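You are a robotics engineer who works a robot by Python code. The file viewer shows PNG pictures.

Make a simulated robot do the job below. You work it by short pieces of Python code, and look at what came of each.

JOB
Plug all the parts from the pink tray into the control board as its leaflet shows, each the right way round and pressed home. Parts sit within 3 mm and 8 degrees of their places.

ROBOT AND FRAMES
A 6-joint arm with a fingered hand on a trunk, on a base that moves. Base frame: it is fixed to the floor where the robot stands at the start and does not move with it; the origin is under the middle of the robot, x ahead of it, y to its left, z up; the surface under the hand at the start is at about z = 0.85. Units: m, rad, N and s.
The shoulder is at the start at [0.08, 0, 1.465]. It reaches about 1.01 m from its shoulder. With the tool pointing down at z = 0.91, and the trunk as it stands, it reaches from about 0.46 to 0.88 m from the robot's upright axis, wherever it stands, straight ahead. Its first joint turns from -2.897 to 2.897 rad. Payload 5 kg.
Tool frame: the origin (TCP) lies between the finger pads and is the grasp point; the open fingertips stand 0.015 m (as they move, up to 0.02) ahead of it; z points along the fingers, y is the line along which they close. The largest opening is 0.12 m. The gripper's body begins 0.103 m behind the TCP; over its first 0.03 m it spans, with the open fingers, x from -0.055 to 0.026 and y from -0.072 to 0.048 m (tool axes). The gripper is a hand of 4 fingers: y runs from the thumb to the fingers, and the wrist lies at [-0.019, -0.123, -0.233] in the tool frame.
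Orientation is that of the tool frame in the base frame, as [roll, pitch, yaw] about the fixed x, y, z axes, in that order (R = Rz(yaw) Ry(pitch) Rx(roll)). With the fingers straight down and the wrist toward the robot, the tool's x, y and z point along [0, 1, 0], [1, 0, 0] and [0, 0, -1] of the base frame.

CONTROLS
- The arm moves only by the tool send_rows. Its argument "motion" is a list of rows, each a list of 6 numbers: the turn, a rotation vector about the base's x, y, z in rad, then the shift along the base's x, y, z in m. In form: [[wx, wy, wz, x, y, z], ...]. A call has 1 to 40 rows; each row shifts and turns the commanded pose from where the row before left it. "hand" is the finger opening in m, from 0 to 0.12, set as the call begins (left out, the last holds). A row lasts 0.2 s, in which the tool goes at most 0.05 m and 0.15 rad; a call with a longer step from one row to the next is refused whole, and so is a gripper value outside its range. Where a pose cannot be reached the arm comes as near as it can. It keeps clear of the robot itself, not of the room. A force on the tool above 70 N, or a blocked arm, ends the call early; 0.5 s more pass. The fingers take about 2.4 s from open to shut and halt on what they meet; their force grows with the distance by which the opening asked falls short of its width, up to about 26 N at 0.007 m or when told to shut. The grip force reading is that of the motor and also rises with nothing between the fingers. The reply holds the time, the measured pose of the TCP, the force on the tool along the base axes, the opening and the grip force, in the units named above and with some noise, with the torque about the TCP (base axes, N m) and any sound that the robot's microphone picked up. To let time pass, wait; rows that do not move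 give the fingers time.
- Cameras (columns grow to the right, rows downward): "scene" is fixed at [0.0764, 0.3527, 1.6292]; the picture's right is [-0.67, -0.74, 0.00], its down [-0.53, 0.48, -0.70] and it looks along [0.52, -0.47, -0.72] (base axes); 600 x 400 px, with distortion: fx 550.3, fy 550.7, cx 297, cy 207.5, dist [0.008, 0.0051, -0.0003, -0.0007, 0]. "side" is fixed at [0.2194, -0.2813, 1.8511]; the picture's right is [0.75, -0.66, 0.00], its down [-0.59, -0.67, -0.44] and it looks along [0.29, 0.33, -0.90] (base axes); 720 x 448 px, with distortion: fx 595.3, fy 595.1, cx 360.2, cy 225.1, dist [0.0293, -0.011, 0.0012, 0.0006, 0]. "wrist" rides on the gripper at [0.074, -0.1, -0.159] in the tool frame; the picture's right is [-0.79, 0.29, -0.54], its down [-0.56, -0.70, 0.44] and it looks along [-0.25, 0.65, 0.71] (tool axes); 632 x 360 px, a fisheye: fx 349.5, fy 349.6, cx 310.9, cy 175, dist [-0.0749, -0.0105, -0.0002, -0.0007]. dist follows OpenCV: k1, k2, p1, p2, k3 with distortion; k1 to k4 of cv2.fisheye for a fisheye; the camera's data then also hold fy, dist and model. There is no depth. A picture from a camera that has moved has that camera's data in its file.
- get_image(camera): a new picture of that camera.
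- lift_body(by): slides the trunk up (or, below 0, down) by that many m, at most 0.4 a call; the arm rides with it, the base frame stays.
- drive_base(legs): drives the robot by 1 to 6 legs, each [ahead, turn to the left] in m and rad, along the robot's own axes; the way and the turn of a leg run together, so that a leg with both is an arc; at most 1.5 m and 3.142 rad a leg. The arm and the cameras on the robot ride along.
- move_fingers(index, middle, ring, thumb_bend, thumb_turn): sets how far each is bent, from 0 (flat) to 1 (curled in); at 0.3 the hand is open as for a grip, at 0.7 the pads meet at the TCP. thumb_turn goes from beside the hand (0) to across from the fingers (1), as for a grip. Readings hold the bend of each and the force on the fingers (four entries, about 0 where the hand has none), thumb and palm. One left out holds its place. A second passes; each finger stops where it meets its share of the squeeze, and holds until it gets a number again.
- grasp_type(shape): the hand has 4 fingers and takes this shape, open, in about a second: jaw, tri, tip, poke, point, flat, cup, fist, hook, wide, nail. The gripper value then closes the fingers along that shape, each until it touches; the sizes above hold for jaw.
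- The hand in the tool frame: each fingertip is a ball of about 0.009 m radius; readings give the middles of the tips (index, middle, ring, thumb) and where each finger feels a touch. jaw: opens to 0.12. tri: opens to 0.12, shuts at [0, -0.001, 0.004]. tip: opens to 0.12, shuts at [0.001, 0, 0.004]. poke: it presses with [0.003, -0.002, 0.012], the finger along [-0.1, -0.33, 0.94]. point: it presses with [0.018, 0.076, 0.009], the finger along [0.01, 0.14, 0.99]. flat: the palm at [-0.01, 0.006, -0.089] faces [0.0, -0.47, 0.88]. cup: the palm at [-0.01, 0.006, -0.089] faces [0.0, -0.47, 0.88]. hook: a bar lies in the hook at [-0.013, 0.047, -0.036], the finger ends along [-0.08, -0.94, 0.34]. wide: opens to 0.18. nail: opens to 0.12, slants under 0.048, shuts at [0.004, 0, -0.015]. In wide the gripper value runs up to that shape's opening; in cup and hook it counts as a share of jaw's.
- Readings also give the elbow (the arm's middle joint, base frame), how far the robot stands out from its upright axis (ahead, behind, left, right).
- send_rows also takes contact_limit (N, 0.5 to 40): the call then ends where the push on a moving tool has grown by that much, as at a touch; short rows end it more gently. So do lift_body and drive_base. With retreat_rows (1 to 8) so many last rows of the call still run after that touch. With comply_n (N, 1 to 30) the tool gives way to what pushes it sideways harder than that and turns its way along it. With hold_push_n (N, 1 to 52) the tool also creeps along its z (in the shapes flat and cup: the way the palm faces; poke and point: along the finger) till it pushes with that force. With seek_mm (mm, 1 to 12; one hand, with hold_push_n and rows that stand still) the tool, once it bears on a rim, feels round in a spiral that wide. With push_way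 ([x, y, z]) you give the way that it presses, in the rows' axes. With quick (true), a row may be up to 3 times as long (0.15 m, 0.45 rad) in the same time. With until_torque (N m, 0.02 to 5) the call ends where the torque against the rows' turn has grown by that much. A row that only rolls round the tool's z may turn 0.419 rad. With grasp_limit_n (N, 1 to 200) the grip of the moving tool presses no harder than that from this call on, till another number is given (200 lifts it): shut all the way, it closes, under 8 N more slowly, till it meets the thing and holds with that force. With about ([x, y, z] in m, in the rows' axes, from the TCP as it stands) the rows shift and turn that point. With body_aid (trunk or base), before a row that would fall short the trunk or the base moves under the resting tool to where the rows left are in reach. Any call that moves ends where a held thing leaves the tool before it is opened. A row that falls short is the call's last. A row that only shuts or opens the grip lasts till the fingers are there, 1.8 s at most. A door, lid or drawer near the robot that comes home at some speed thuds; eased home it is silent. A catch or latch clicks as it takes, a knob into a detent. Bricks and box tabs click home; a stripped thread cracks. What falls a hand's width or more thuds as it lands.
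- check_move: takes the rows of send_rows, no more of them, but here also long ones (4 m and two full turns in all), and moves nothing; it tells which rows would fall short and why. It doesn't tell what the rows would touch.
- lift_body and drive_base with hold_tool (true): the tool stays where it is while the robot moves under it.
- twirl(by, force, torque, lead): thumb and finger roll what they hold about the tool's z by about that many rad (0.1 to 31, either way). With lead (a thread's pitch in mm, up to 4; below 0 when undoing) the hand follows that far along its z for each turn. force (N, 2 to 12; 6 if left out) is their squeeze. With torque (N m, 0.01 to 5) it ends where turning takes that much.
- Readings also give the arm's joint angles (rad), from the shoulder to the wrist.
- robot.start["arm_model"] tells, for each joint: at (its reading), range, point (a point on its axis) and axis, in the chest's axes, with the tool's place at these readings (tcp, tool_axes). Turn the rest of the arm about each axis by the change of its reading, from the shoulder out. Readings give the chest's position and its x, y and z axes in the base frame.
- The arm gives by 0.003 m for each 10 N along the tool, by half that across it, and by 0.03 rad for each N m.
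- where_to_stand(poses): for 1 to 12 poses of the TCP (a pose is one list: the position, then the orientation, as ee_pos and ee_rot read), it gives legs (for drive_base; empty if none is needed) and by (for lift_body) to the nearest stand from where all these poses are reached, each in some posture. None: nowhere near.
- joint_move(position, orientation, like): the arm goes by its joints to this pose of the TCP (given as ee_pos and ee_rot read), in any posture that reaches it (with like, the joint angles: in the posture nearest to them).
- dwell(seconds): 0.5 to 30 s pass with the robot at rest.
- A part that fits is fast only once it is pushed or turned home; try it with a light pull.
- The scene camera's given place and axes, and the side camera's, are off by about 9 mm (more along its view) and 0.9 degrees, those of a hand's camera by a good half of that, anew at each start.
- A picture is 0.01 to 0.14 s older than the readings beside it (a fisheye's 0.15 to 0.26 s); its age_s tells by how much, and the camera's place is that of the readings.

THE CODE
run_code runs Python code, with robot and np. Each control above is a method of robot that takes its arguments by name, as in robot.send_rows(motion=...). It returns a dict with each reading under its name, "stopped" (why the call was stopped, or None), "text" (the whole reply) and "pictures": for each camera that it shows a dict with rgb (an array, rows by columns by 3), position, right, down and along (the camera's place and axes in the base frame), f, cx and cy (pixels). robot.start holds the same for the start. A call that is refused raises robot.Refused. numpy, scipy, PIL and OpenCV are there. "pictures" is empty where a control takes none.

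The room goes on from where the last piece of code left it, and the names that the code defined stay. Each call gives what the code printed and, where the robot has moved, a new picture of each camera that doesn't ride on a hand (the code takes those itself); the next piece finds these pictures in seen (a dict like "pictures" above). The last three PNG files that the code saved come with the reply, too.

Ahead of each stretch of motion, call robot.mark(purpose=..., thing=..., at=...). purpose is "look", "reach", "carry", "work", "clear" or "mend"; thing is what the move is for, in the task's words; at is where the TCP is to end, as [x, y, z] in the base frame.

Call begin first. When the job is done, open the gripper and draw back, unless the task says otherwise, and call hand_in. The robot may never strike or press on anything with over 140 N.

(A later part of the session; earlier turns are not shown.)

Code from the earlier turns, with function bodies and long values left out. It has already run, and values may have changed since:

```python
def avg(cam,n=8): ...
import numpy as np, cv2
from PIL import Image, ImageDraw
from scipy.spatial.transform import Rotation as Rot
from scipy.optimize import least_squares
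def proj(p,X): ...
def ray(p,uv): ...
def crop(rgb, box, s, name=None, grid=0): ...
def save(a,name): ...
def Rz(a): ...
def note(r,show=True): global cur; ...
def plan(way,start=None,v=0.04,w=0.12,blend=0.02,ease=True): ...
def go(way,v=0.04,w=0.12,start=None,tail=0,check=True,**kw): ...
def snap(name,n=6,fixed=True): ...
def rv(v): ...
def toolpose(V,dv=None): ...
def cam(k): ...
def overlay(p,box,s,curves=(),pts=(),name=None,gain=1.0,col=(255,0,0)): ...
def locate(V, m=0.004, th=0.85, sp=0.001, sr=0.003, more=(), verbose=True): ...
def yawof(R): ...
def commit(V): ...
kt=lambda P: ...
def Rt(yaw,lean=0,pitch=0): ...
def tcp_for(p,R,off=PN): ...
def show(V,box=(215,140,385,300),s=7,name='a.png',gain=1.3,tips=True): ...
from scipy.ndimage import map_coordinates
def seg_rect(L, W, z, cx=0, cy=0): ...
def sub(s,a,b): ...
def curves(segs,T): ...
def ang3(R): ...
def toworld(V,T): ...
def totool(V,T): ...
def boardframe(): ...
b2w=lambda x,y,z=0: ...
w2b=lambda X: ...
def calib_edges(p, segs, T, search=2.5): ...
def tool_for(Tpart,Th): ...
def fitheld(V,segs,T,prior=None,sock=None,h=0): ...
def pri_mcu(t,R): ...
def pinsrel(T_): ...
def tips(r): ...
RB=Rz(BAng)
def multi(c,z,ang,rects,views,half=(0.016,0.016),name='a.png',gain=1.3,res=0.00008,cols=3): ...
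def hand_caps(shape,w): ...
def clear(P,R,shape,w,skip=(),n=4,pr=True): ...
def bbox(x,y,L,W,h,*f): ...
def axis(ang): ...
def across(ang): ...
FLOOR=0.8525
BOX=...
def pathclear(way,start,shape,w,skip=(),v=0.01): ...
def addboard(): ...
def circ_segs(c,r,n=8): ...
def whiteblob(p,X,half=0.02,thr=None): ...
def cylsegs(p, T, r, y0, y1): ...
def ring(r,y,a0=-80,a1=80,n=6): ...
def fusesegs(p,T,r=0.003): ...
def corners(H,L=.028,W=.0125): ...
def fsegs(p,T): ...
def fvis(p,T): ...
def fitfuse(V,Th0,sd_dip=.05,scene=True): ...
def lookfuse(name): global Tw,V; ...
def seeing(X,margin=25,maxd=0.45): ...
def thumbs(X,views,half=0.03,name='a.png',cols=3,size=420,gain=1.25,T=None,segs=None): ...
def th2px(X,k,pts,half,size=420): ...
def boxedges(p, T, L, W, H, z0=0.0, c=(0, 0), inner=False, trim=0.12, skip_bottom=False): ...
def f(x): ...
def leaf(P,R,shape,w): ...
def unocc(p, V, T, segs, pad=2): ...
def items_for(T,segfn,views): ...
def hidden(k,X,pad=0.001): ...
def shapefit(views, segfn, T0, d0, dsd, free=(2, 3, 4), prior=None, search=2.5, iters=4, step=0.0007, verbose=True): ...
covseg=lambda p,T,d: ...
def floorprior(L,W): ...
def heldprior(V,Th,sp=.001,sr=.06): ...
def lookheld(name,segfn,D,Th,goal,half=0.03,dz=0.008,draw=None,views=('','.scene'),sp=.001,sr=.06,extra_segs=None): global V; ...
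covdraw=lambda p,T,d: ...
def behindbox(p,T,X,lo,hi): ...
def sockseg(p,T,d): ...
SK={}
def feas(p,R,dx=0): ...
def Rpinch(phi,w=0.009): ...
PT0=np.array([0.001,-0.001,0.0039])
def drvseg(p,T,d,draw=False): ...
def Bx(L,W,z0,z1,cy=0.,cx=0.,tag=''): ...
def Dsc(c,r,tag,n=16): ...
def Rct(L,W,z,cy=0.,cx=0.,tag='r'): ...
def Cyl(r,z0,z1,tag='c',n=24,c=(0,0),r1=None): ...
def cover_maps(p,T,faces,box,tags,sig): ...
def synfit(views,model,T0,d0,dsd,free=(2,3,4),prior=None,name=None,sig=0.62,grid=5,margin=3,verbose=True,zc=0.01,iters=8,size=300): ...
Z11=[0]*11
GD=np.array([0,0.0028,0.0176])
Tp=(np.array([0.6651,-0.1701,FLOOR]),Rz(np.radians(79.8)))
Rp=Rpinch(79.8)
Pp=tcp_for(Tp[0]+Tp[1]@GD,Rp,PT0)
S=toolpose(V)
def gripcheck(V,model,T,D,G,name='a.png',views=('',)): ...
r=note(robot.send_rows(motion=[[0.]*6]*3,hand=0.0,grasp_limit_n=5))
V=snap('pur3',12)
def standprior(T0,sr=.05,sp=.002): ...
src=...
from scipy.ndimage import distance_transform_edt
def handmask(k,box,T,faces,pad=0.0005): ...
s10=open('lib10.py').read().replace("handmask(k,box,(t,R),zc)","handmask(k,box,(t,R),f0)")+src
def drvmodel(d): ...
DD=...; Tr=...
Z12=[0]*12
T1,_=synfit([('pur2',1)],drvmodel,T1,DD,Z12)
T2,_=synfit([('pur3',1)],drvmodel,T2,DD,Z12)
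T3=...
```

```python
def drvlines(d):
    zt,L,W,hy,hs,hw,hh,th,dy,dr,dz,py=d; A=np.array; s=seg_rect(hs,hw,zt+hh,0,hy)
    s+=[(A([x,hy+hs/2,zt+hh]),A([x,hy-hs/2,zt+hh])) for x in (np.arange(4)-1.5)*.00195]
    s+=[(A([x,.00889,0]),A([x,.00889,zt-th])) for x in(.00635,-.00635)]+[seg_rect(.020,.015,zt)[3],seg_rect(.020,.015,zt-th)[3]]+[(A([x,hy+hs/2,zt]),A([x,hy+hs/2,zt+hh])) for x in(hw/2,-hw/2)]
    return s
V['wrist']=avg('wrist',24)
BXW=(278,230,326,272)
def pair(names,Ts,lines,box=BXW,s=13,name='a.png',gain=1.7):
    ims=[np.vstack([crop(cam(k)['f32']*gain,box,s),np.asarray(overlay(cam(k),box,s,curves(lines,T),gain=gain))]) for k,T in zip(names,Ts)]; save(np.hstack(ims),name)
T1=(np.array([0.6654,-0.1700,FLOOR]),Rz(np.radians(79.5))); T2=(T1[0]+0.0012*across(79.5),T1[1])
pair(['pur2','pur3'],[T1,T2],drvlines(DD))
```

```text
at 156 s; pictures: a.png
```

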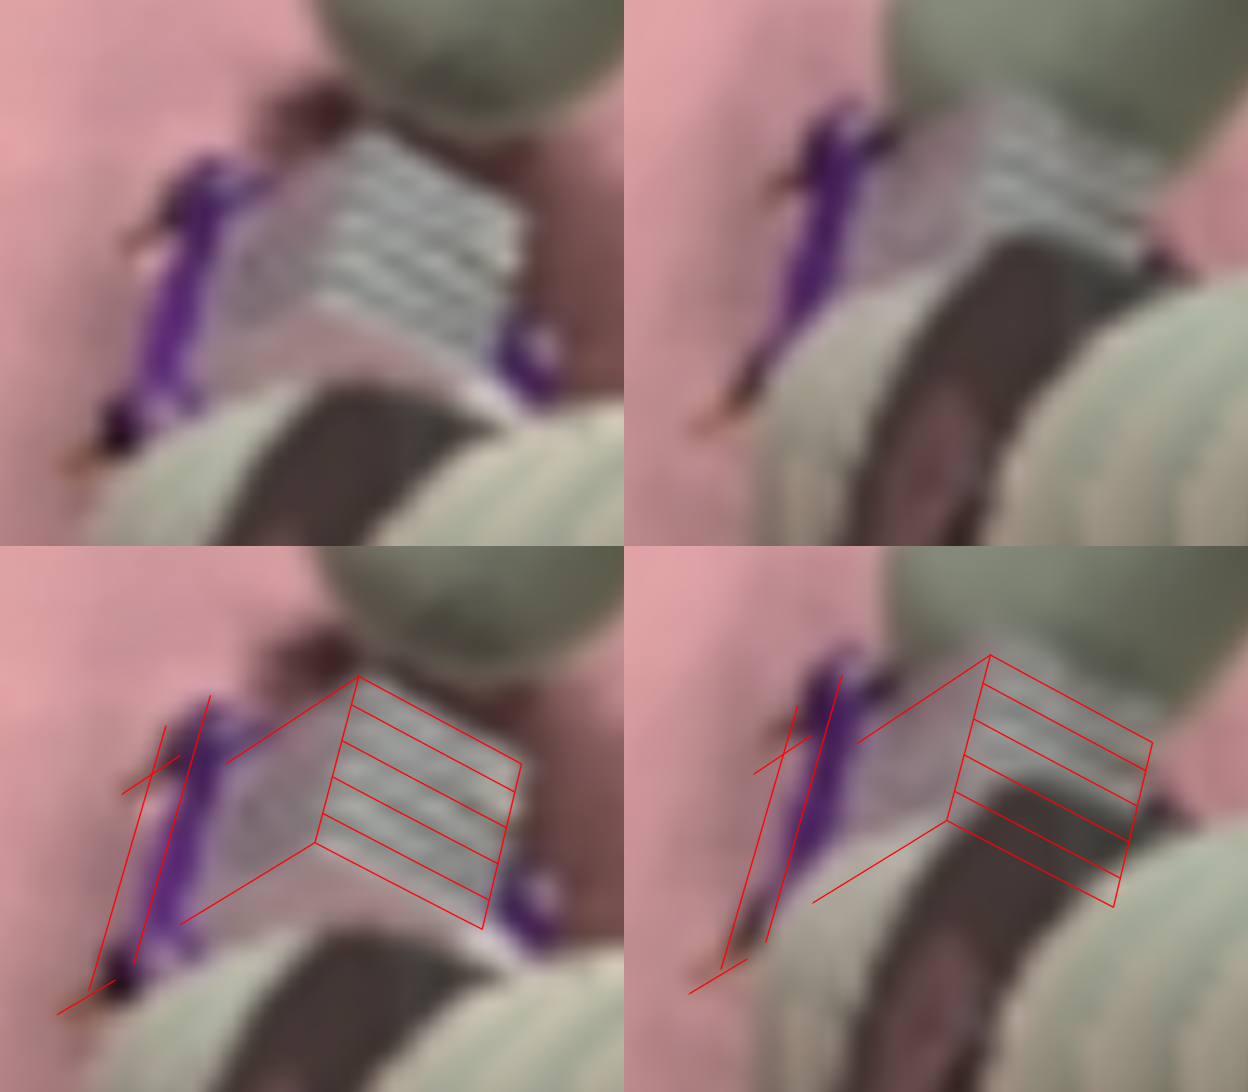

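```python
DD=np.array([.0112,.0200,.0150,.0040,.009,.009,.0100,.0016,-.0066,.0023,0.0003,0.])
def drvmodel(d):
    zt,L,W,hy,hs,hw,hh,th,dy,dr,dz,py=d; F=[]
    for sx in(1,-1):
        for j in range(8): F+=[('pin%d%s'%(sx,f[0][0]),)+f[1:] for f in Bx(.0007,.0007,0,zt-th-.0025,py+(j-3.5)*.00254,sx*.00635)[:4]]
        F+=Bx(L,.0025,zt-th-.0025,zt-th,0,sx*.00635,'st%d'%sx)[:4]
    F+=Bx(L,W,zt-th,zt,tag='b')
    for sx in(1,-1):
        for j in range(8): F+=Dsc([sx*.00635,py+(j-3.5)*.00254,zt],.0008,'pad%d'%sx,8)
    F+=Dsc([0,dy,zt+dz],dr,'dot')+Bx(hs,hw,zt,zt+hh,hy,tag='h')
    for j in range(4): F+=Rct(hs,.0009,zt+hh,hy,(j-1.5)*.00195,'fin')
    return F
Tr,DD=synfit([('cov1',1),('cov3',1),('rom1',1),('rom4',1),('fuse3',1),('mcu_t5',1),('pur1',1),('cov6.scene',.6)],drvmodel,Tr,DD,[.001]*11+[0],name='b.png',iters=12)
T1,_=synfit([('pur2',1)],drvmodel,T1,DD,Z12)
def surf(k,T,faces,box):
    # model points (part frame) behind the pixels of view k
    p=cam(k); x0,y0,w,h=box; Y,X=np.mgrid[y0:y0+h,x0:x0+w]; d=ray(p,np.c_[X.ravel(),Y.ravel()])@T[1]; op=T[1].T@(np.asarray(p['position'])-T[0])
    fs=[f for f in faces if (op-f[1][0])@f[2]>0]; lab=np.zeros((h,w),np.int32)
    for i,(tag,Q,n) in enumerate(fs): cv2.fillConvexPoly(lab,np.round((proj(p,Q@T[1].T+T[0])-[x0,y0])*16).astype(np.int32),i+1,cv2.LINE_8,4)
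    L=lab.ravel(); D=np.zeros(h*w)
    for i,(tag,Q,n) in enumerate(fs):
        m=L==i+1; dd=np.linalg.norm(Q-op,axis=1); D[m]=np.clip(((Q[0]-op)@n)/(d[m]@n-1e-9),dd.min(),dd.max())
    dist,idx=distance_transform_edt(lab==0,return_indices=True); D=D.reshape(h,w)[tuple(idx)].ravel(); m=dist.ravel()<=1.0
    return (op+d*D[:,None])[m],np.c_[X.ravel(),Y.ravel()][m]
def align(k0,T0,k1,T1,faces,prior,box=(270,222,64,58),free=range(6),name=None,zc=0.012):
    Q,U=surf(k0,T0,faces,box); ok=~hidden(k0,Q@T0[1].T+T0[0]-(Q@T0[1].T+T0[0]-cam(k0)['position'])*.012,.0005); Q=Q[ok]; U=U[ok]
    hp=lambda im: cv2.GaussianBlur(im,(0,0),.5)-cv2.GaussianBlur(im,(0,0),3)*.8
    A=hp(cam(k0)['f32'])[U[:,1],U[:,0]]; p=cam(k1); I=hp(p['f32']); T=T1; free=list(free); cen=np.array([0,0,zc])
    from scipy.ndimage import spline_filter
    Is=[spline_filter(I[...,c],3) for c in range(3)]
    for it in range(3):
        Xw=Q@T[1].T+T[0]; ok=~hidden(k1,Xw-(Xw-p['position'])*.012,.0005); Tb=T
        def mk(x): y=np.zeros(6); y[free]=x; Rn=rv(y[:3])@Tb[1]; return Tb[0]+y[3:]+(Tb[1]-Rn)@cen,Rn
        def res(x):
            t,R=mk(x); u=proj(p,Q[ok]@R.T+t); B=np.stack([map_coordinates(Is[c],[u[:,1],u[:,0]],order=3,prefilter=False) for c in range(3)],1)
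            a=A[ok]-A[ok].mean(0); B=B-B.mean(0); e=(B*(np.abs(a).mean()/np.abs(B).mean())-a).ravel()/12; return np.r_[e/(1+e*e)**.25,prior(t,R,None)]
        s=least_squares(res,np.zeros(len(free)),x_scale=[.02 if i<3 else .0002 for i in free],diff_step=None); T=mk(s.x)
    print('align n',ok.sum(),'rms %.2f'%np.sqrt((s.fun**2).mean()),'sd',np.round(np.sqrt(np.diag(np.linalg.inv(s.jac.T@s.jac)))*1000,1)); return T
T2=(T1[0]+0.0022*across(79.5),T1[1])
for fr in ((2,3,4),range(6)):
    T3=align('pur2',T1,'pur3',T2,drvmodel(DD),standprior(T2,.05),free=fr); Tn=totool(V,T3); print(np.round(T3[0]-T1[0],4),np.round(Tn[0]*1000,1),ang3(Tn[1]), np.round((Tn[0]+Tn[1]@GD)*1000,1), ang3(T1[1].T@T3[1]))
pair(['pur2','pur3'],[T1,T3],drvlines(DD))
```

```text
syn [ 0.5858 -0.0748  0.8525] [  0.   0. -59.] d [10.4 19.6 10.3  3.9  9.   9.1 11.3  1.5 -6.6  2.4  1.1  0. ] sd [0.8 0.  0.  0.  0.1 0.1 0.  0.  0.  0.  0.  0.  0.  0. ] [('cov1', 7.9), ('cov3', 6.9), ('rom1', 7.6), ('rom4', 7.1), ('fuse3', 7.9), ('mcu_t5', 8.0), ('pur1', 8.7), ('cov6.scene', 13.2)]
syn [ 0.6654 -0.1702  0.8525] [ 0.   0.  78.7] d  sd [5.6 0.  0. ] [('pur2', 5.6)]
align n 473 rms 0.57 sd [5.9 0.  0.1]
[0.0003 0.0026 0.    ] [-2.2 -0.  21.8] [179.9  -3.5  87.7] [0.7 0.9 4.3] [ 0.   0.  -0.5]
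align n 469 rms 0.56 sd [7.  7.8 6.8 0.1 0.1 0.2]
[ 0.0006  0.0025 -0.0001] [-2.5 -0.  21.9] [178.5  -4.1  87.9] [0.8 1.1 4.4] [-1.4  0.7 -0.8]
at 156 s; pictures: b.png, a.png
```

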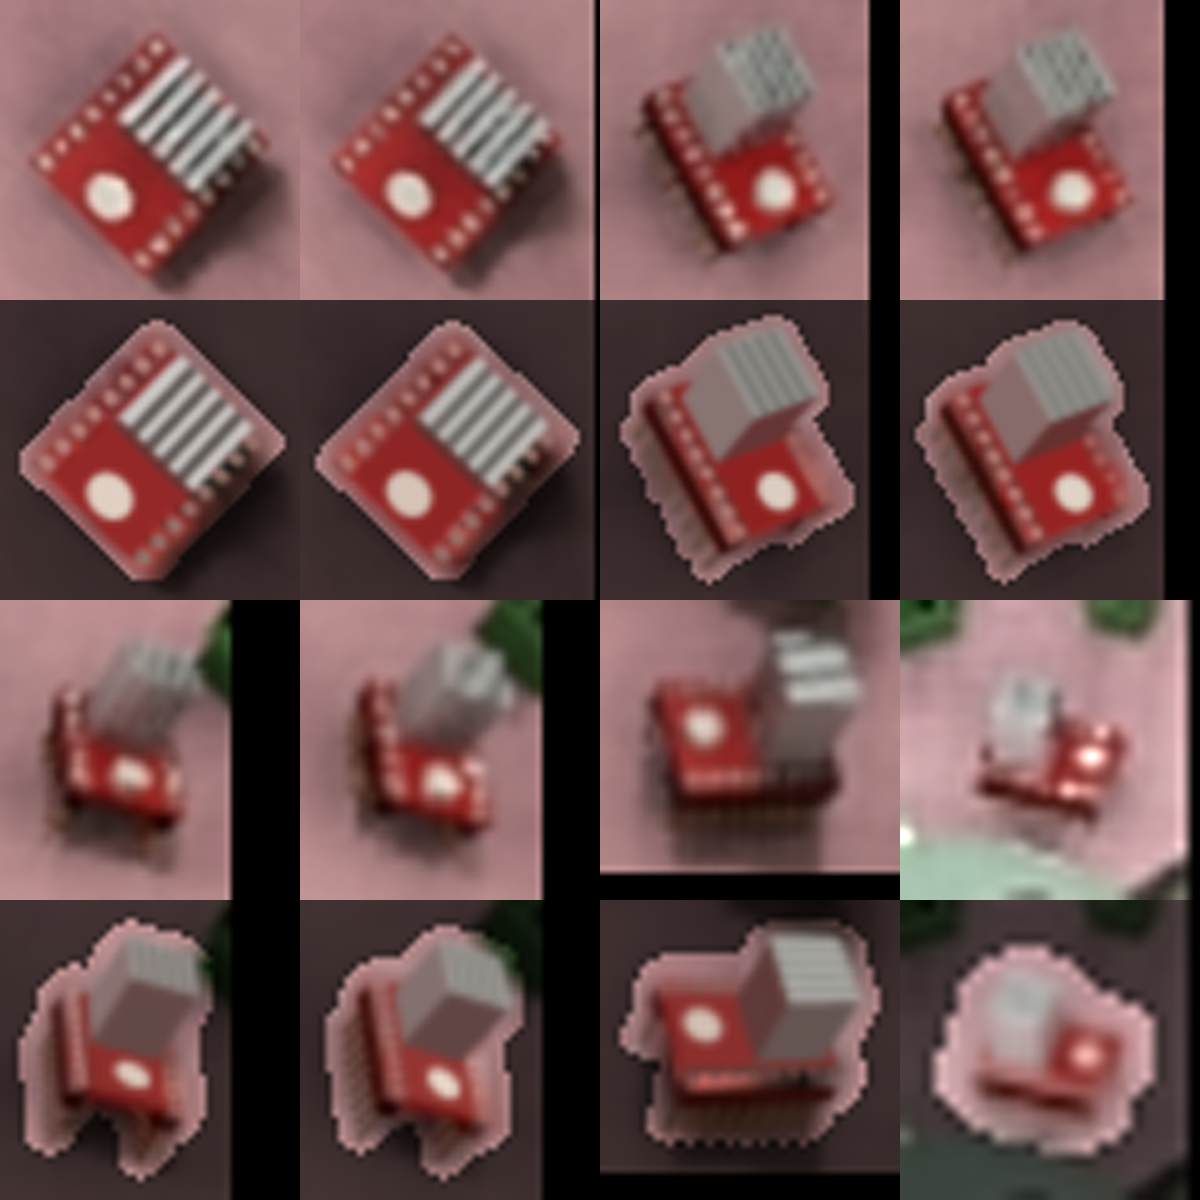

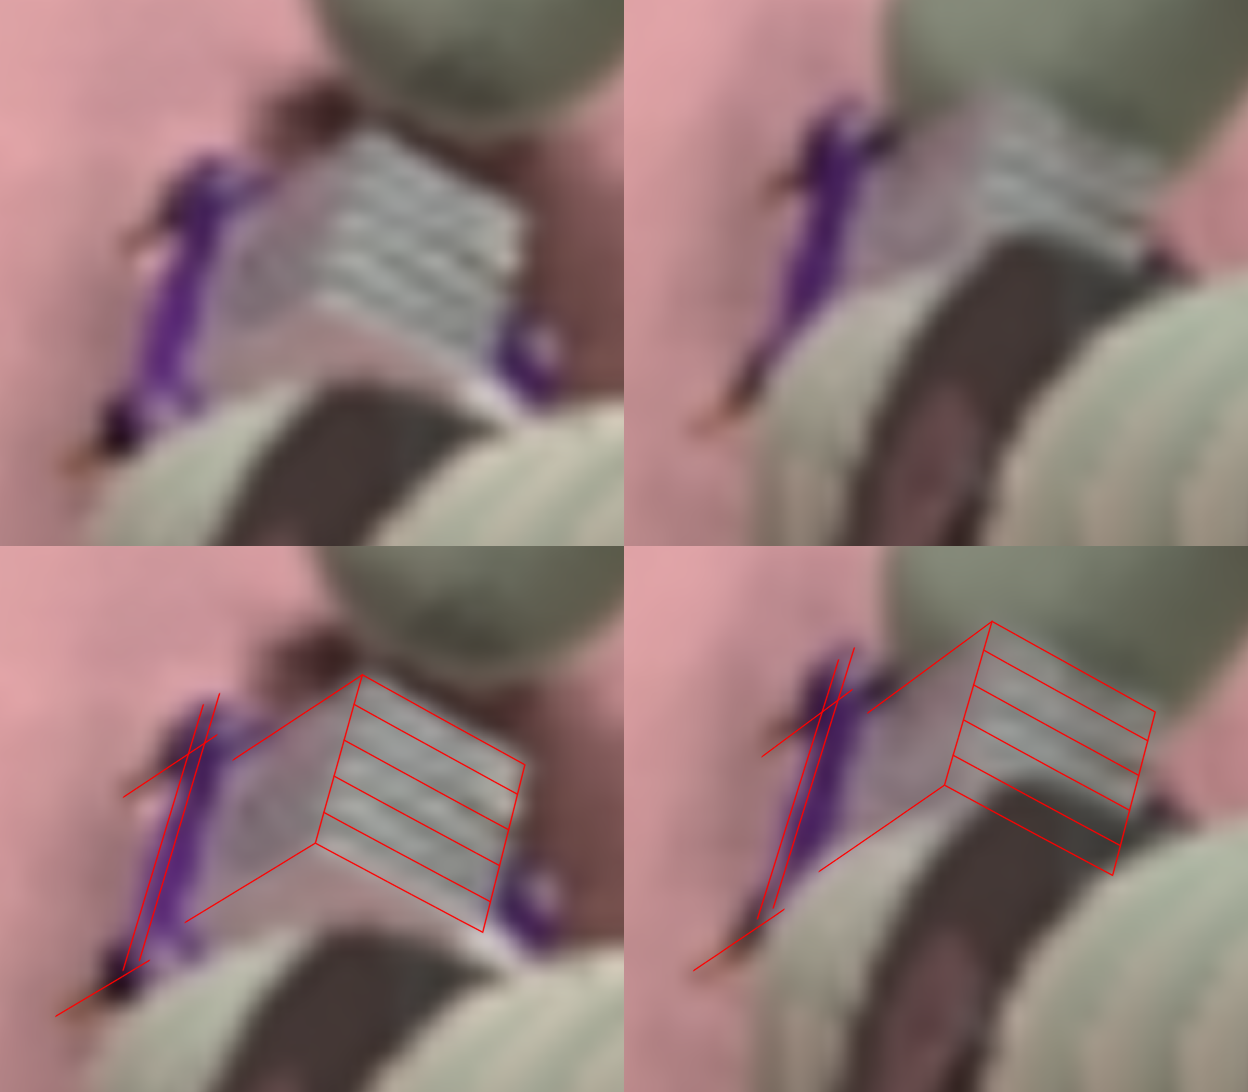

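```python
DD[2]=.015; DD[1]=.020
Thp=totool(V,T3); Thp=(np.array([-.0023,0,.0218]),Rot.from_euler('xyz',[179.4,-3.7,87.2],degrees=True).as_matrix())
Tpur3=toworld(V,Thp)
for k in ('pur','pur_hs'): BOX.pop(k,None)
GY=(SK['Y']+[0,0,0.0019],RB)
Pg,Rg=tool_for((GY[0]+[0,0,0.0090],RB),Thp); print(Pg,yawof(Rg),ang3(Rg))
clear(Pg-[0,0,0.009],Rg,'tip',0.009,n=6); clear(Pg-[0,0,0.009],Rg,'tip',0.018,n=6)
S=toolpose(V)
way=[(S[0]+[0,0,0.014],S[1]),(S[0]+[-0.02,0.025,0.042],Rt(70)),(Pg+[0.015,-0.035,0.02],Rg),(Pg+[0.001,-0.003,0.008],Rg),(Pg,Rg)]
pathclear(way,S,'tip',0.009)
robot.mark(purpose='carry',thing='purple driver',at=[float(x) for x in Pg-[0,0,0.009]])
r=go(way,v=0.03,w=0.11,start=S,tail=4); tips(r)
V=snap('pur4',16); locate(V); print('aim',Pg)
def heldcheck(k0,T0,Th,faces,lines,goal,box=BXW,s=13,free=range(6),gain=1.7):
    Tw=toworld(V,Th); print('if unmoved: part-goal mm',np.round(goal[1].T@(Tw[0]-goal[0])*1000,1),ang3(goal[1].T@Tw[1]))
    T=align(k0,T0,V['name'],Tw,faces,heldprior(V,Th,.0006,.03),free=free); Tn=totool(V,T)
    print('aligned: in tool',np.round(Tn[0]*1000,1),ang3(Tn[1]),'was',np.round(Th[0]*1000,1),ang3(Th[1]),'| part-goal mm',np.round(goal[1].T@(T[0]-goal[0])*1000,1),ang3(goal[1].T@T[1]))
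    pair([k0,V['name']],[T0,Tw],lines,box,s,gain=gain); return T,Tn
T,Tn=heldcheck('pur3',Tpur3,Thp,drvmodel(DD),drvlines(DD),GY)
thumbs(GY[0]+[0,0,.012],['pur4','pur4.scene'],0.03,'b.png',T=toworld(V,Thp),segs=drvlines(DD),cols=2,size=600)
```

```text
[0.4971 0.1599 0.9034] -2.3317518179546117 [176.3  -0.8  87.7]
[(0.5, 's_capY', 'inail'), (2.6, 's_Y', 'thumb'), (6.9, 'board', 'tnail'), (11.3, 's_mcu', 'thumb'), (15.2, 's_t3', 'index'), (17.1, 's_rom', 'thumb')]
[(1.2, 's_capY', 'inail'), (5.1, 's_Y', 'thumb'), (6.6, 'board', 'tnail'), (7.4, 's_mcu', 'thumb'), (11.5, 's_t3', 'index'), (14.2, 's_rom', 'thumb')]
path: least room at [0.4971 0.1599 0.9034] [(9.5, 's_capY', 'inail'), (10.7, 's_Y', 'tnail')]
t 160.5 stop None pos [0.4986, 0.1591, 0.9059] rot [3.077, -0.013, 1.53] F [0.3, 0.8, 0.1] M [0.02, 0.03, 0.01] open 0.0078 grip 5.3 ff [3.7, 0.1, 0.0, 0.1, 3.7, 0.1]
   tips [0.0017, 0.0118, 0.005] [0.0016, -0.0125, 0.0018] touch [[0.002, 0.0044, 0.0046], None, None, [0.001, -0.0042, 0.0043]] mean [-0.13, -0.01, 0.05] heard None
pur4 marks 11 / 11 rms 0.13 pos [0.496  0.1594 0.9034] yaw -2.08 | vis-ee [-2.6  0.3 -2.5] [-0.5 -0.9  5.3] | vis-cam [ 1.4 -1.  -0.5 -1.5  1.7 -0.3]
aim [0.4971 0.1599 0.9034]
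if unmoved: part-goal mm [-1.1 -0.5  8.9] [-0.1 -0.1  0.2]
align n 446 rms 0.63 sd [ 8.7  6.9 11.1  0.3  0.2  0.5]
aligned: in tool [-0.7  1.3 21.5] [-179.6   -0.2   88.2] was [-2.3  0.  21.8] [179.4  -3.7  87.2] | part-goal mm [0.3 1.  9.3] [ 1.  -3.5 -0.8]
at 161 s; pictures: scene, side, a.png, b.png
```

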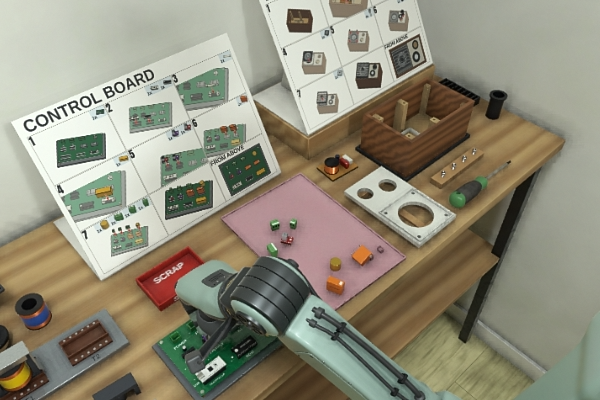

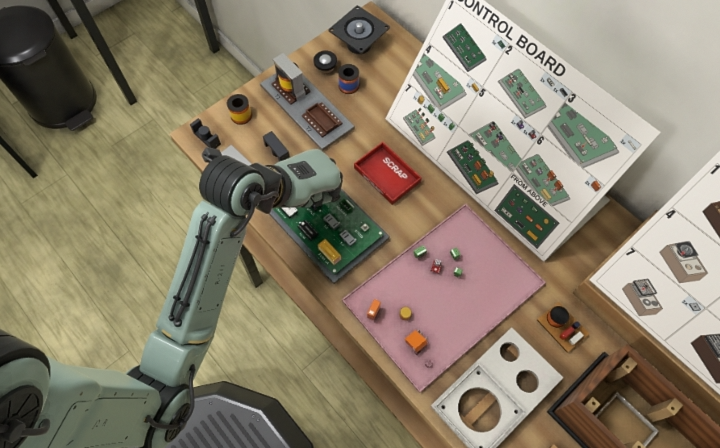

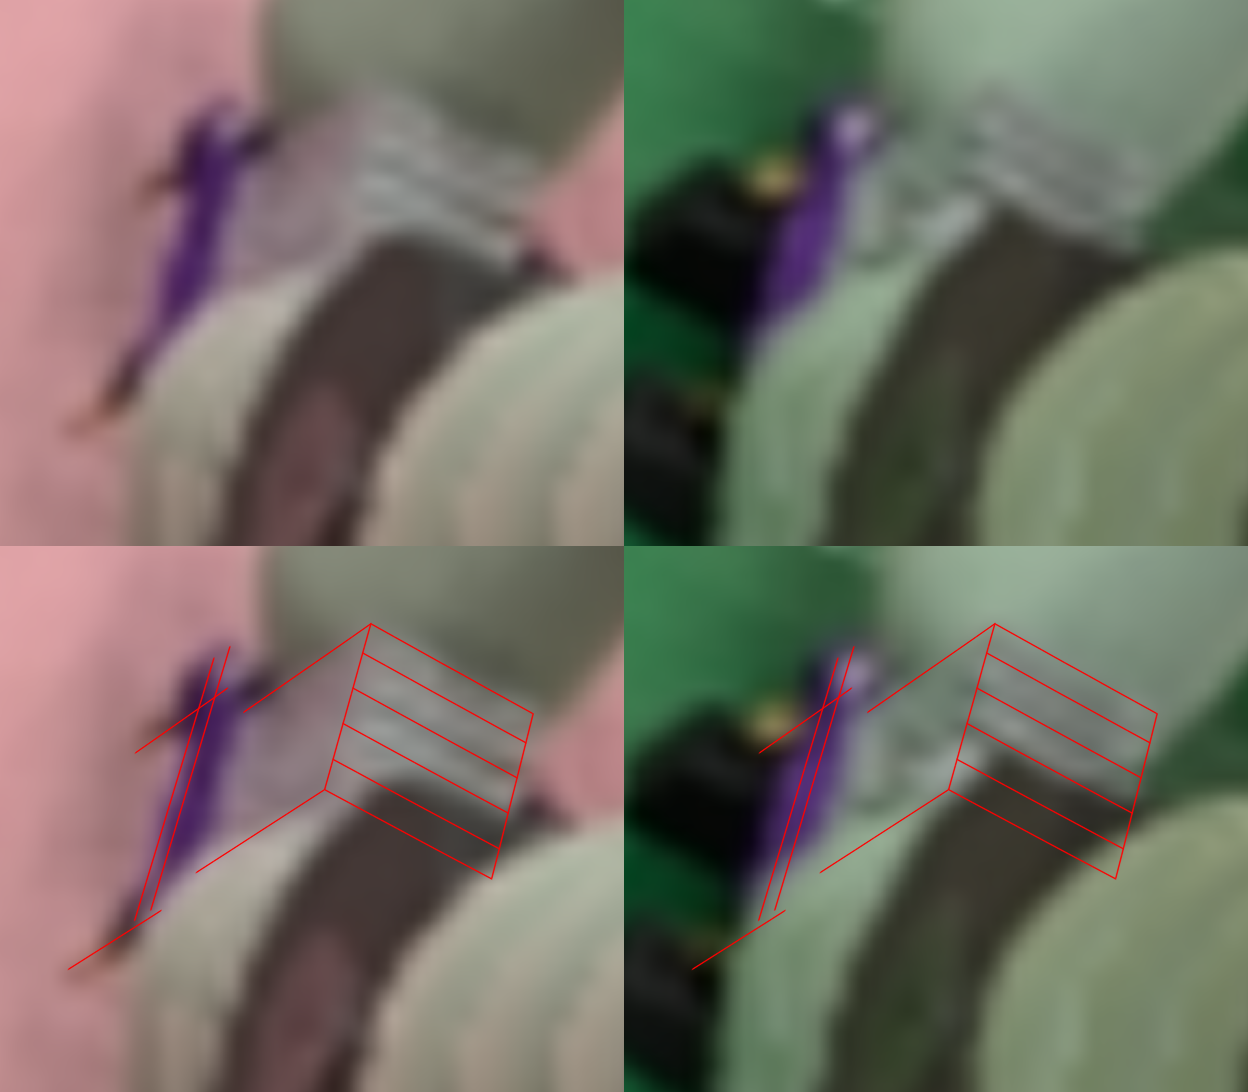

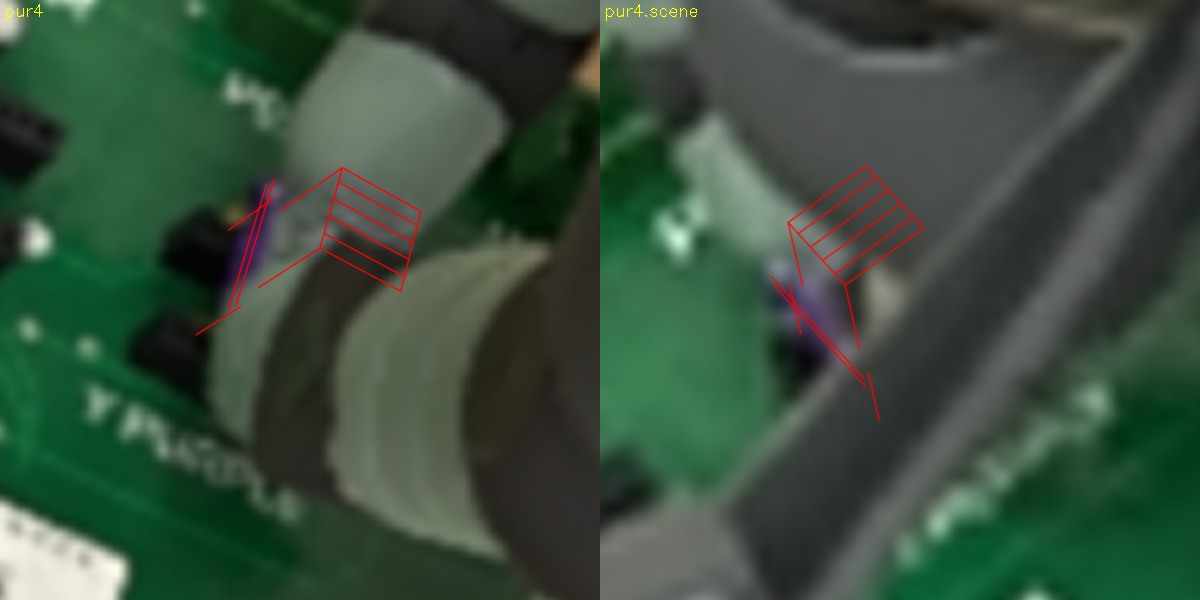

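```python
commit(V)
P,R=toolpose(V); Tw=toworld(V,Thp); Test=(GY[0]+RB@[-0.0007,0.0001,0.0089],Rz(np.radians(-1.3))@RB); Thp=totool(V,Test)
Pg,Rg=tool_for((GY[0]+[0,0,0.0082],RB),Thp)
rows=plan([(Pg,Rg)],(P,R))+[[0,0,0,0,0,-0.001]]*9+[[0.]*6]*3
r=note(robot.send_rows(motion=rows,contact_limit=3)); tips(r)
V=snap('pur5',16); locate(V)
Tw=toworld(V,Thp); print('if unmoved: part-goal mm',np.round(RB.T@(Tw[0]-GY[0])*1000,1),ang3(RB.T@Tw[1]))
pair(['pur4','pur5'],[Test,Tw],drvlines(DD))
```

```text
t 163.4 stop stopped in row 12: the force on the tool changed by as much as was asked; the commanded pose now lies on the row's line, as far along as the tool got pos [0.4974, 0.1599, 0.8955] rot [3.077, -0.013, 1.549] F [1.2, 0.9, 1.3] M [-0.02, -0.02, -0.04] open 0.0094 grip 5.0 ff [4.8, 0.1, 0.0, 0.0, 3.2, 0.1]
   tips [0.0017, 0.0118, 0.005] [0.0016, -0.0125, 0.0018] touch [[0.0018, 0.0056, 0.0049], None, None, [0.0012, -0.0032, 0.0025]] mean [1.32, 0.63, 2.13] heard None
pur5 marks 10 / 10 rms 0.09 pos [0.4962 0.1594 0.8938] yaw -1.12 | vis-ee [-1.2 -0.5 -1.7] [-2.3 -1.6  3. ] | vis-cam [ 0.8 -0.1  0.2 -0.9  0.7 -2.2]
if unmoved: part-goal mm [-0.4  0.1 -0.6] [-0.1 -0.  -0.3]
at 163 s; pictures: scene, side, a.png
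```

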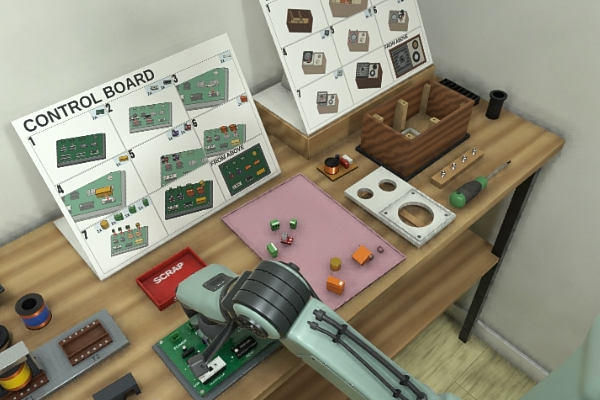

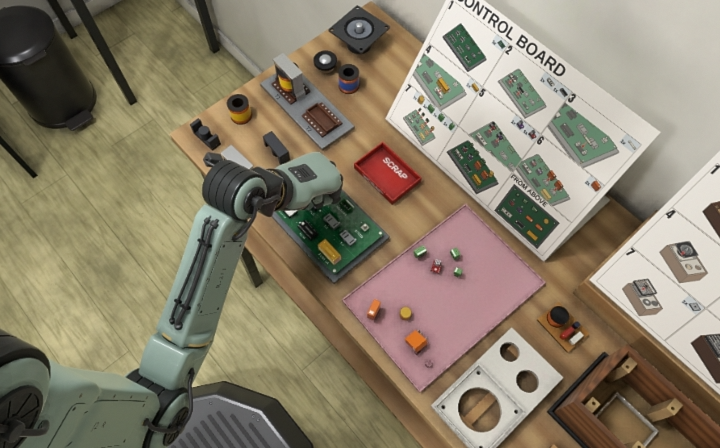

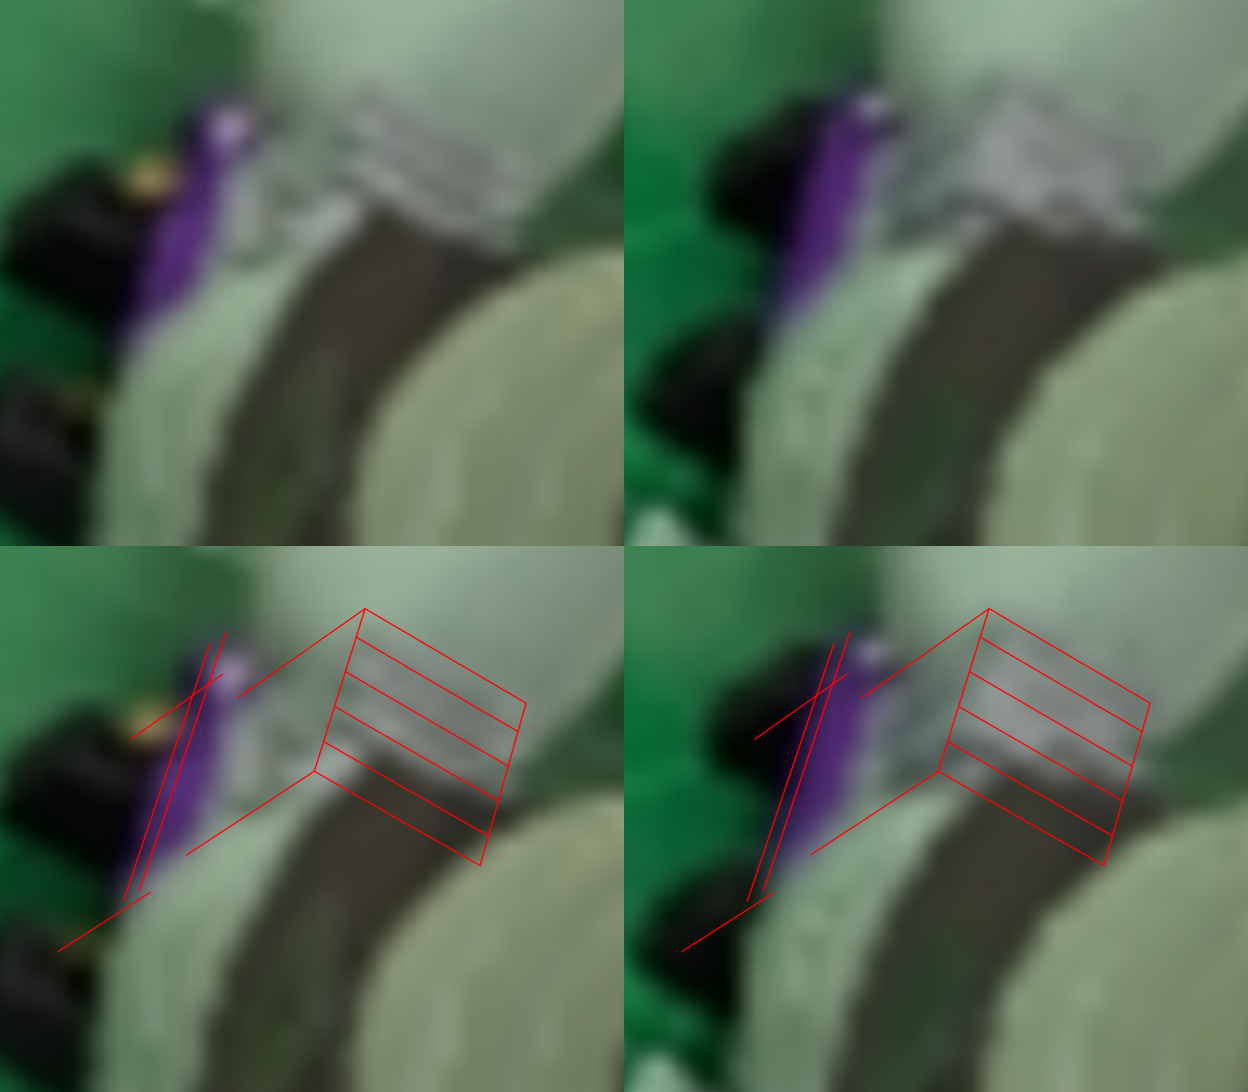

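```python
robot.mark(purpose='work',thing='purple driver',at=[float(x) for x in toolpose(V)[0]-[0,0,0.001]])
r=note(robot.send_rows(motion=[[0,0,0,0,0,-0.001]]*5+[[0.]*6]*2,hand=0.0,grasp_limit_n=12,contact_limit=12)); tips(r)
V=snap('pur6',16); locate(V)
Tw=toworld(V,Thp); print('if unmoved: part-goal mm',np.round(RB.T@(Tw[0]-GY[0])*1000,1),ang3(RB.T@Tw[1]))
pair(['pur5','pur6'],[GY,GY],drvlines(DD))
```

```text
t 165.0 stop None pos [0.4983, 0.1596, 0.8949] rot [3.071, -0.013, 1.551] F [3.1, 0.3, 9.4] M [0.0, -0.03, 0.0] open 0.009 grip 12.1 ff [13.9, 0.0, 0.0, 0.0, 11.5, 0.1]
   tips [0.0014, 0.0125, 0.004] [0.0006, -0.0105, 0.0024] touch [[0.0021, 0.0067, 0.0054], None, None, [0.002, -0.0041, 0.0045]] mean [2.26, 0.59, 9.52] heard snap
pur6 marks 10 / 10 rms 0.09 pos [0.4963 0.1598 0.893 ] yaw -1.11 | vis-ee [-2.   0.2 -1.9] [-0.  -1.   1.3] | vis-cam [-0.1 -0.  -0.2 -0.3  0.5 -0.6]
if unmoved: part-goal mm [-0.2  0.5 -1.5] [ 0.  -0.3 -0.3]
at 165 s; pictures: scene, side, a.png
```

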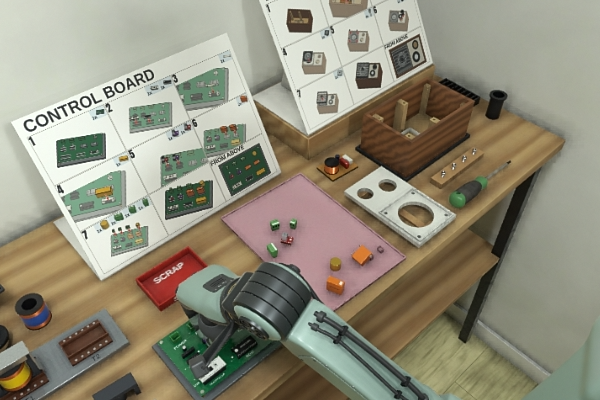

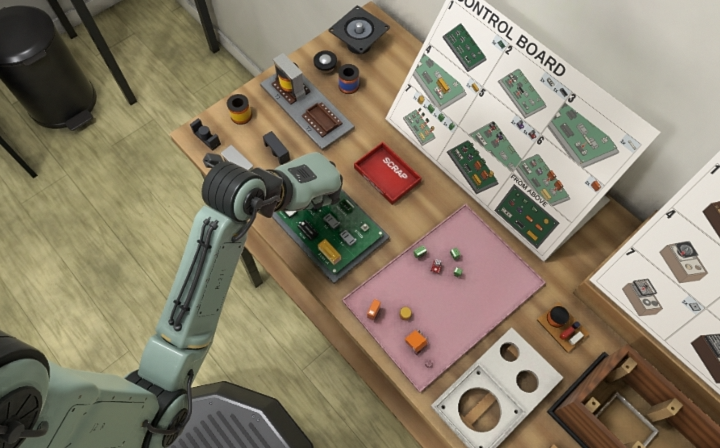

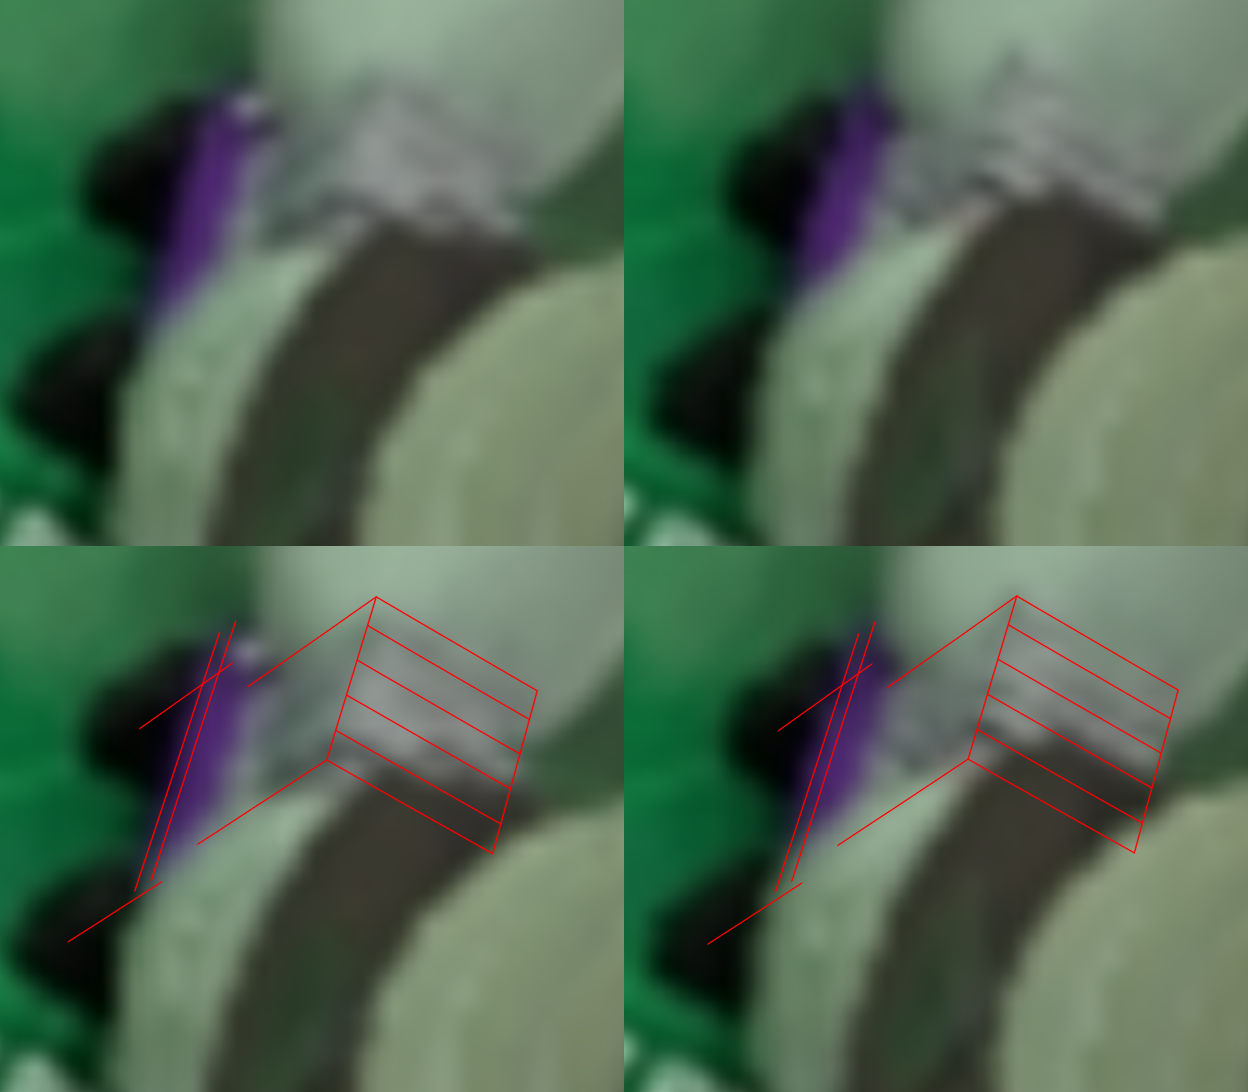

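```python
BOX['s_Y']=bbox(0.0032,0.032,0.0215,0.0165,0.0127); BOX['s_Yhs']=bbox(0.0032,0.036,0.009,0.009,0.0235)
ims=[]
for nm,X in (('t4',(0.582,-0.036,0.864)),('t3',(0.6265,-0.0795,0.864)),('t2',(0.605,-0.107,0.864))):
    print(nm,[s[:2] for s in seeing(np.array(X),14,0.28)])
    thumbs(np.array(X),['cov3' if nm!='t2' else 'pur2','pur1','rom1','fuse3'],0.02,'a.png',cols=4,size=330,gain=1.5); ims.append(np.array(Image.open('a.png')))
save(np.vstack(ims),'a.png')
```

```text
t4 [('mcu_n1', 0.269), ('mcu_n2', 0.269), ('mcu_n3', 0.272), ('mcu_n4', 0.272), ('rom1', 0.193), ('rom2', 0.184), ('rom3', 0.184), ('rom4', 0.195), ('cov1', 0.175), ('cov2', 0.164), ('cov3', 0.186), ('pur2', 0.277), ('pur3', 0.277)]
t3 [('rom1', 0.228), ('rom2', 0.222), ('rom3', 0.221), ('rom4', 0.229), ('cov1', 0.18), ('cov2', 0.169), ('cov3', 0.191), ('pur1', 0.272), ('pur2', 0.25), ('pur3', 0.25)]
t2 [('rom1', 0.227), ('rom2', 0.22), ('rom3', 0.22), ('rom4', 0.228), ('pur1', 0.251), ('pur2', 0.227), ('pur3', 0.227)]
at 165 s; pictures: a.png
```

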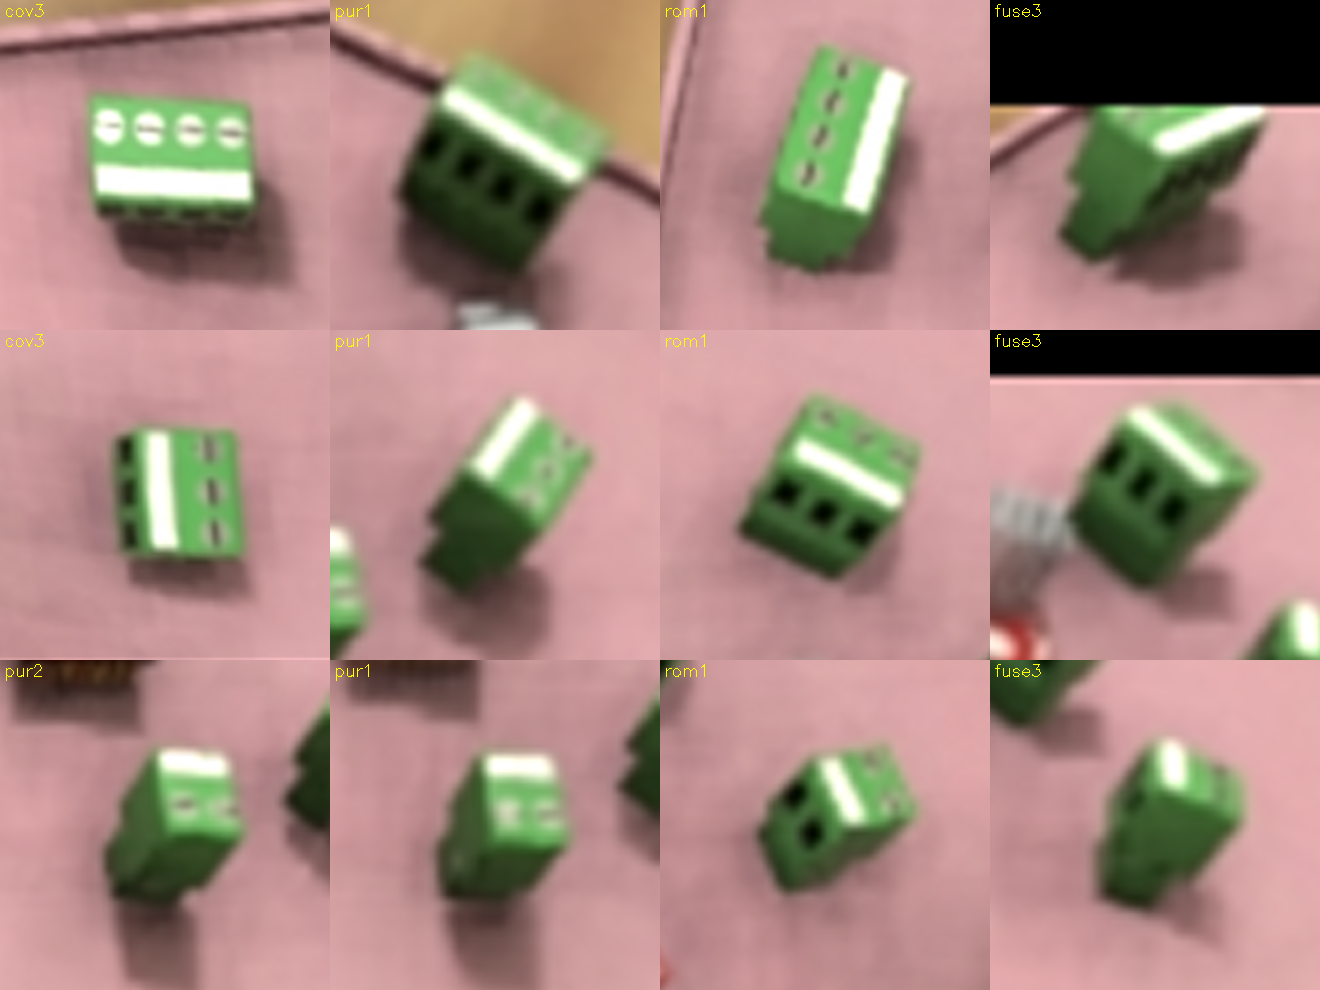

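```python
def termmodel(n):
    def m(d):
        W,H,Wp,Hp,xp,dL,dLp,xs,ws,xc,zh=d; L=n*.00508+dL
        F=Bx(L+dLp,Wp,0,Hp,0,xp,'p')[:4]+Bx(L,W,Hp,H,tag='b')+Rct(L-.0008,ws,H,0,xs,'stripe')
        for j in range(n):
            y=(j-(n-1)/2)*.00508; F+=Dsc([xc,y,H],.0019,'screw',12)+Rct(.0033,.0006,H,y,xc,'slot')+[('hole',)+Bx(.003,W,zh-.002,zh+.002,y)[1][1:]]
        return F
    return m
TD=np.array([.012,.020,.007,.008,0,0,-.001,.0038,.003,-.002,.015])
TT={'t4':(np.array([.582,-.036,FLOOR]),Rz(np.radians(-97))),'t3':(np.array([.6265,-.0795,FLOOR]),Rz(np.radians(164))),'t2':(np.array([.605,-.107,FLOOR]),Rz(np.radians(119)))}
TT['t4'],TD4=synfit([('cov3',1),('cov1',1),('rom1',1),('rom3',1),('pur1',1),('pur2',1),('nail29',1),('pur6.scene',.5)],termmodel(4),TT['t4'],TD,[.002]*11,iters=14,name='a.png')
TT['t3'],TD3=synfit([('cov3',1),('cov1',1),('rom1',1),('rom3',1),('pur1',1),('pur2',1),('fuse3',1),('pur6.scene',.5)],termmodel(3),TT['t3'],TD4,[.002]*11,iters=14,name='b.png')
TD=(TD3+TD4)/2
TT['t2'],_=synfit([('rom1',1),('rom3',1),('pur1',1),('pur2',1),('fuse3',1),('nail29',1),('pur6.scene',.5),('pur6.side',.5)],termmodel(2),TT['t2'],TD,Z11,iters=14,name='c.png')
phi=lambda T: float(np.degrees(np.arctan2(T[1][1,0],T[1][0,0])))
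for k,n in (('t4',4),('t3',3),('t2',2)): BOX[k]=(TT[k][0][0],TT[k][0][1],phi(TT[k]),n*.00508,TD[0],FLOOR+TD[1])
PT0=np.array([0.001,0.0003,0.0039]); GD=np.array([0,0.0028,0.0180])
Rr=Rpinch(-59); Pr=tcp_for(Tr[0]+Tr[1]@GD,Rr,PT0)
for w in (0.014,0.016,0.018): clear(Pr,Rr,'tip',w,n=6)
```

```text
syn [ 0.5822 -0.0364  0.8525] [   0.     0.  -100.4] d [11.7 20.3  6.2  9.4 -0.5 -0.8 -2.2  3.6  2.9 -2.6 14.5] sd [0.6 0.  0.  0.  0.  0.1 0.1 0.1 0.  0.1 0.  0.  0.  0.1] [('cov3', 6.7), ('cov1', 6.8), ('rom1', 5.1), ('rom3', 4.9), ('pur1', 5.6), ('pur2', 6.9), ('nail29', 4.6), ('pur6.scene', 8.2)]
syn [ 0.6264 -0.0795  0.8525] [  0.    0.  163.3] d [11.3 20.2  6.   9.3 -1.3 -0.8 -1.8  3.4  2.8 -3.  14.8] sd [1.2 0.  0.  0.1 0.  0.2 0.1 0.1 0.  0.1 0.  0.  0.  0. ] [('cov3', 5.8), ('cov1', 5.0), ('rom1', 5.3), ('rom3', 4.7), ('pur1', 5.8), ('pur2', 6.9), ('fuse3', 6.8), ('pur6.scene', 7.6)]
syn [ 0.6055 -0.1075  0.8525] [  0.    0.  112.4] d  sd [2.9 0.  0. ] [('rom1', 5.2), ('rom3', 5.5), ('pur1', 7.4), ('pur2', 6.5), ('fuse3', 5.3), ('nail29', 5.1), ('pur6.scene', 10.3), ('pur6.side', 10.4)]
[(1.2, 'red', 'thumb'), (1.9, 'red_hs', 'thumb'), (4.5, 't2', 'index'), (4.6, 't4', 'thumb'), (5.1, 'floor', 'tnail'), (13.5, 't3', 'index')]
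[(2.0, 'red', 'thumb'), (2.9, 'red_hs', 'thumb'), (3.6, 't2', 'index'), (3.8, 't4', 'thumb'), (5.0, 'floor', 'tnail'), (13.3, 't3', 'index')]
[(2.7, 'red', 'thumb'), (2.8, 't2', 'index'), (3.1, 't4', 'thumb'), (3.9, 'red_hs', 'thumb'), (5.0, 'floor', 'tnail'), (13.1, 't3', 'index')]
at 165 s; pictures: a.png, b.png, c.png
```

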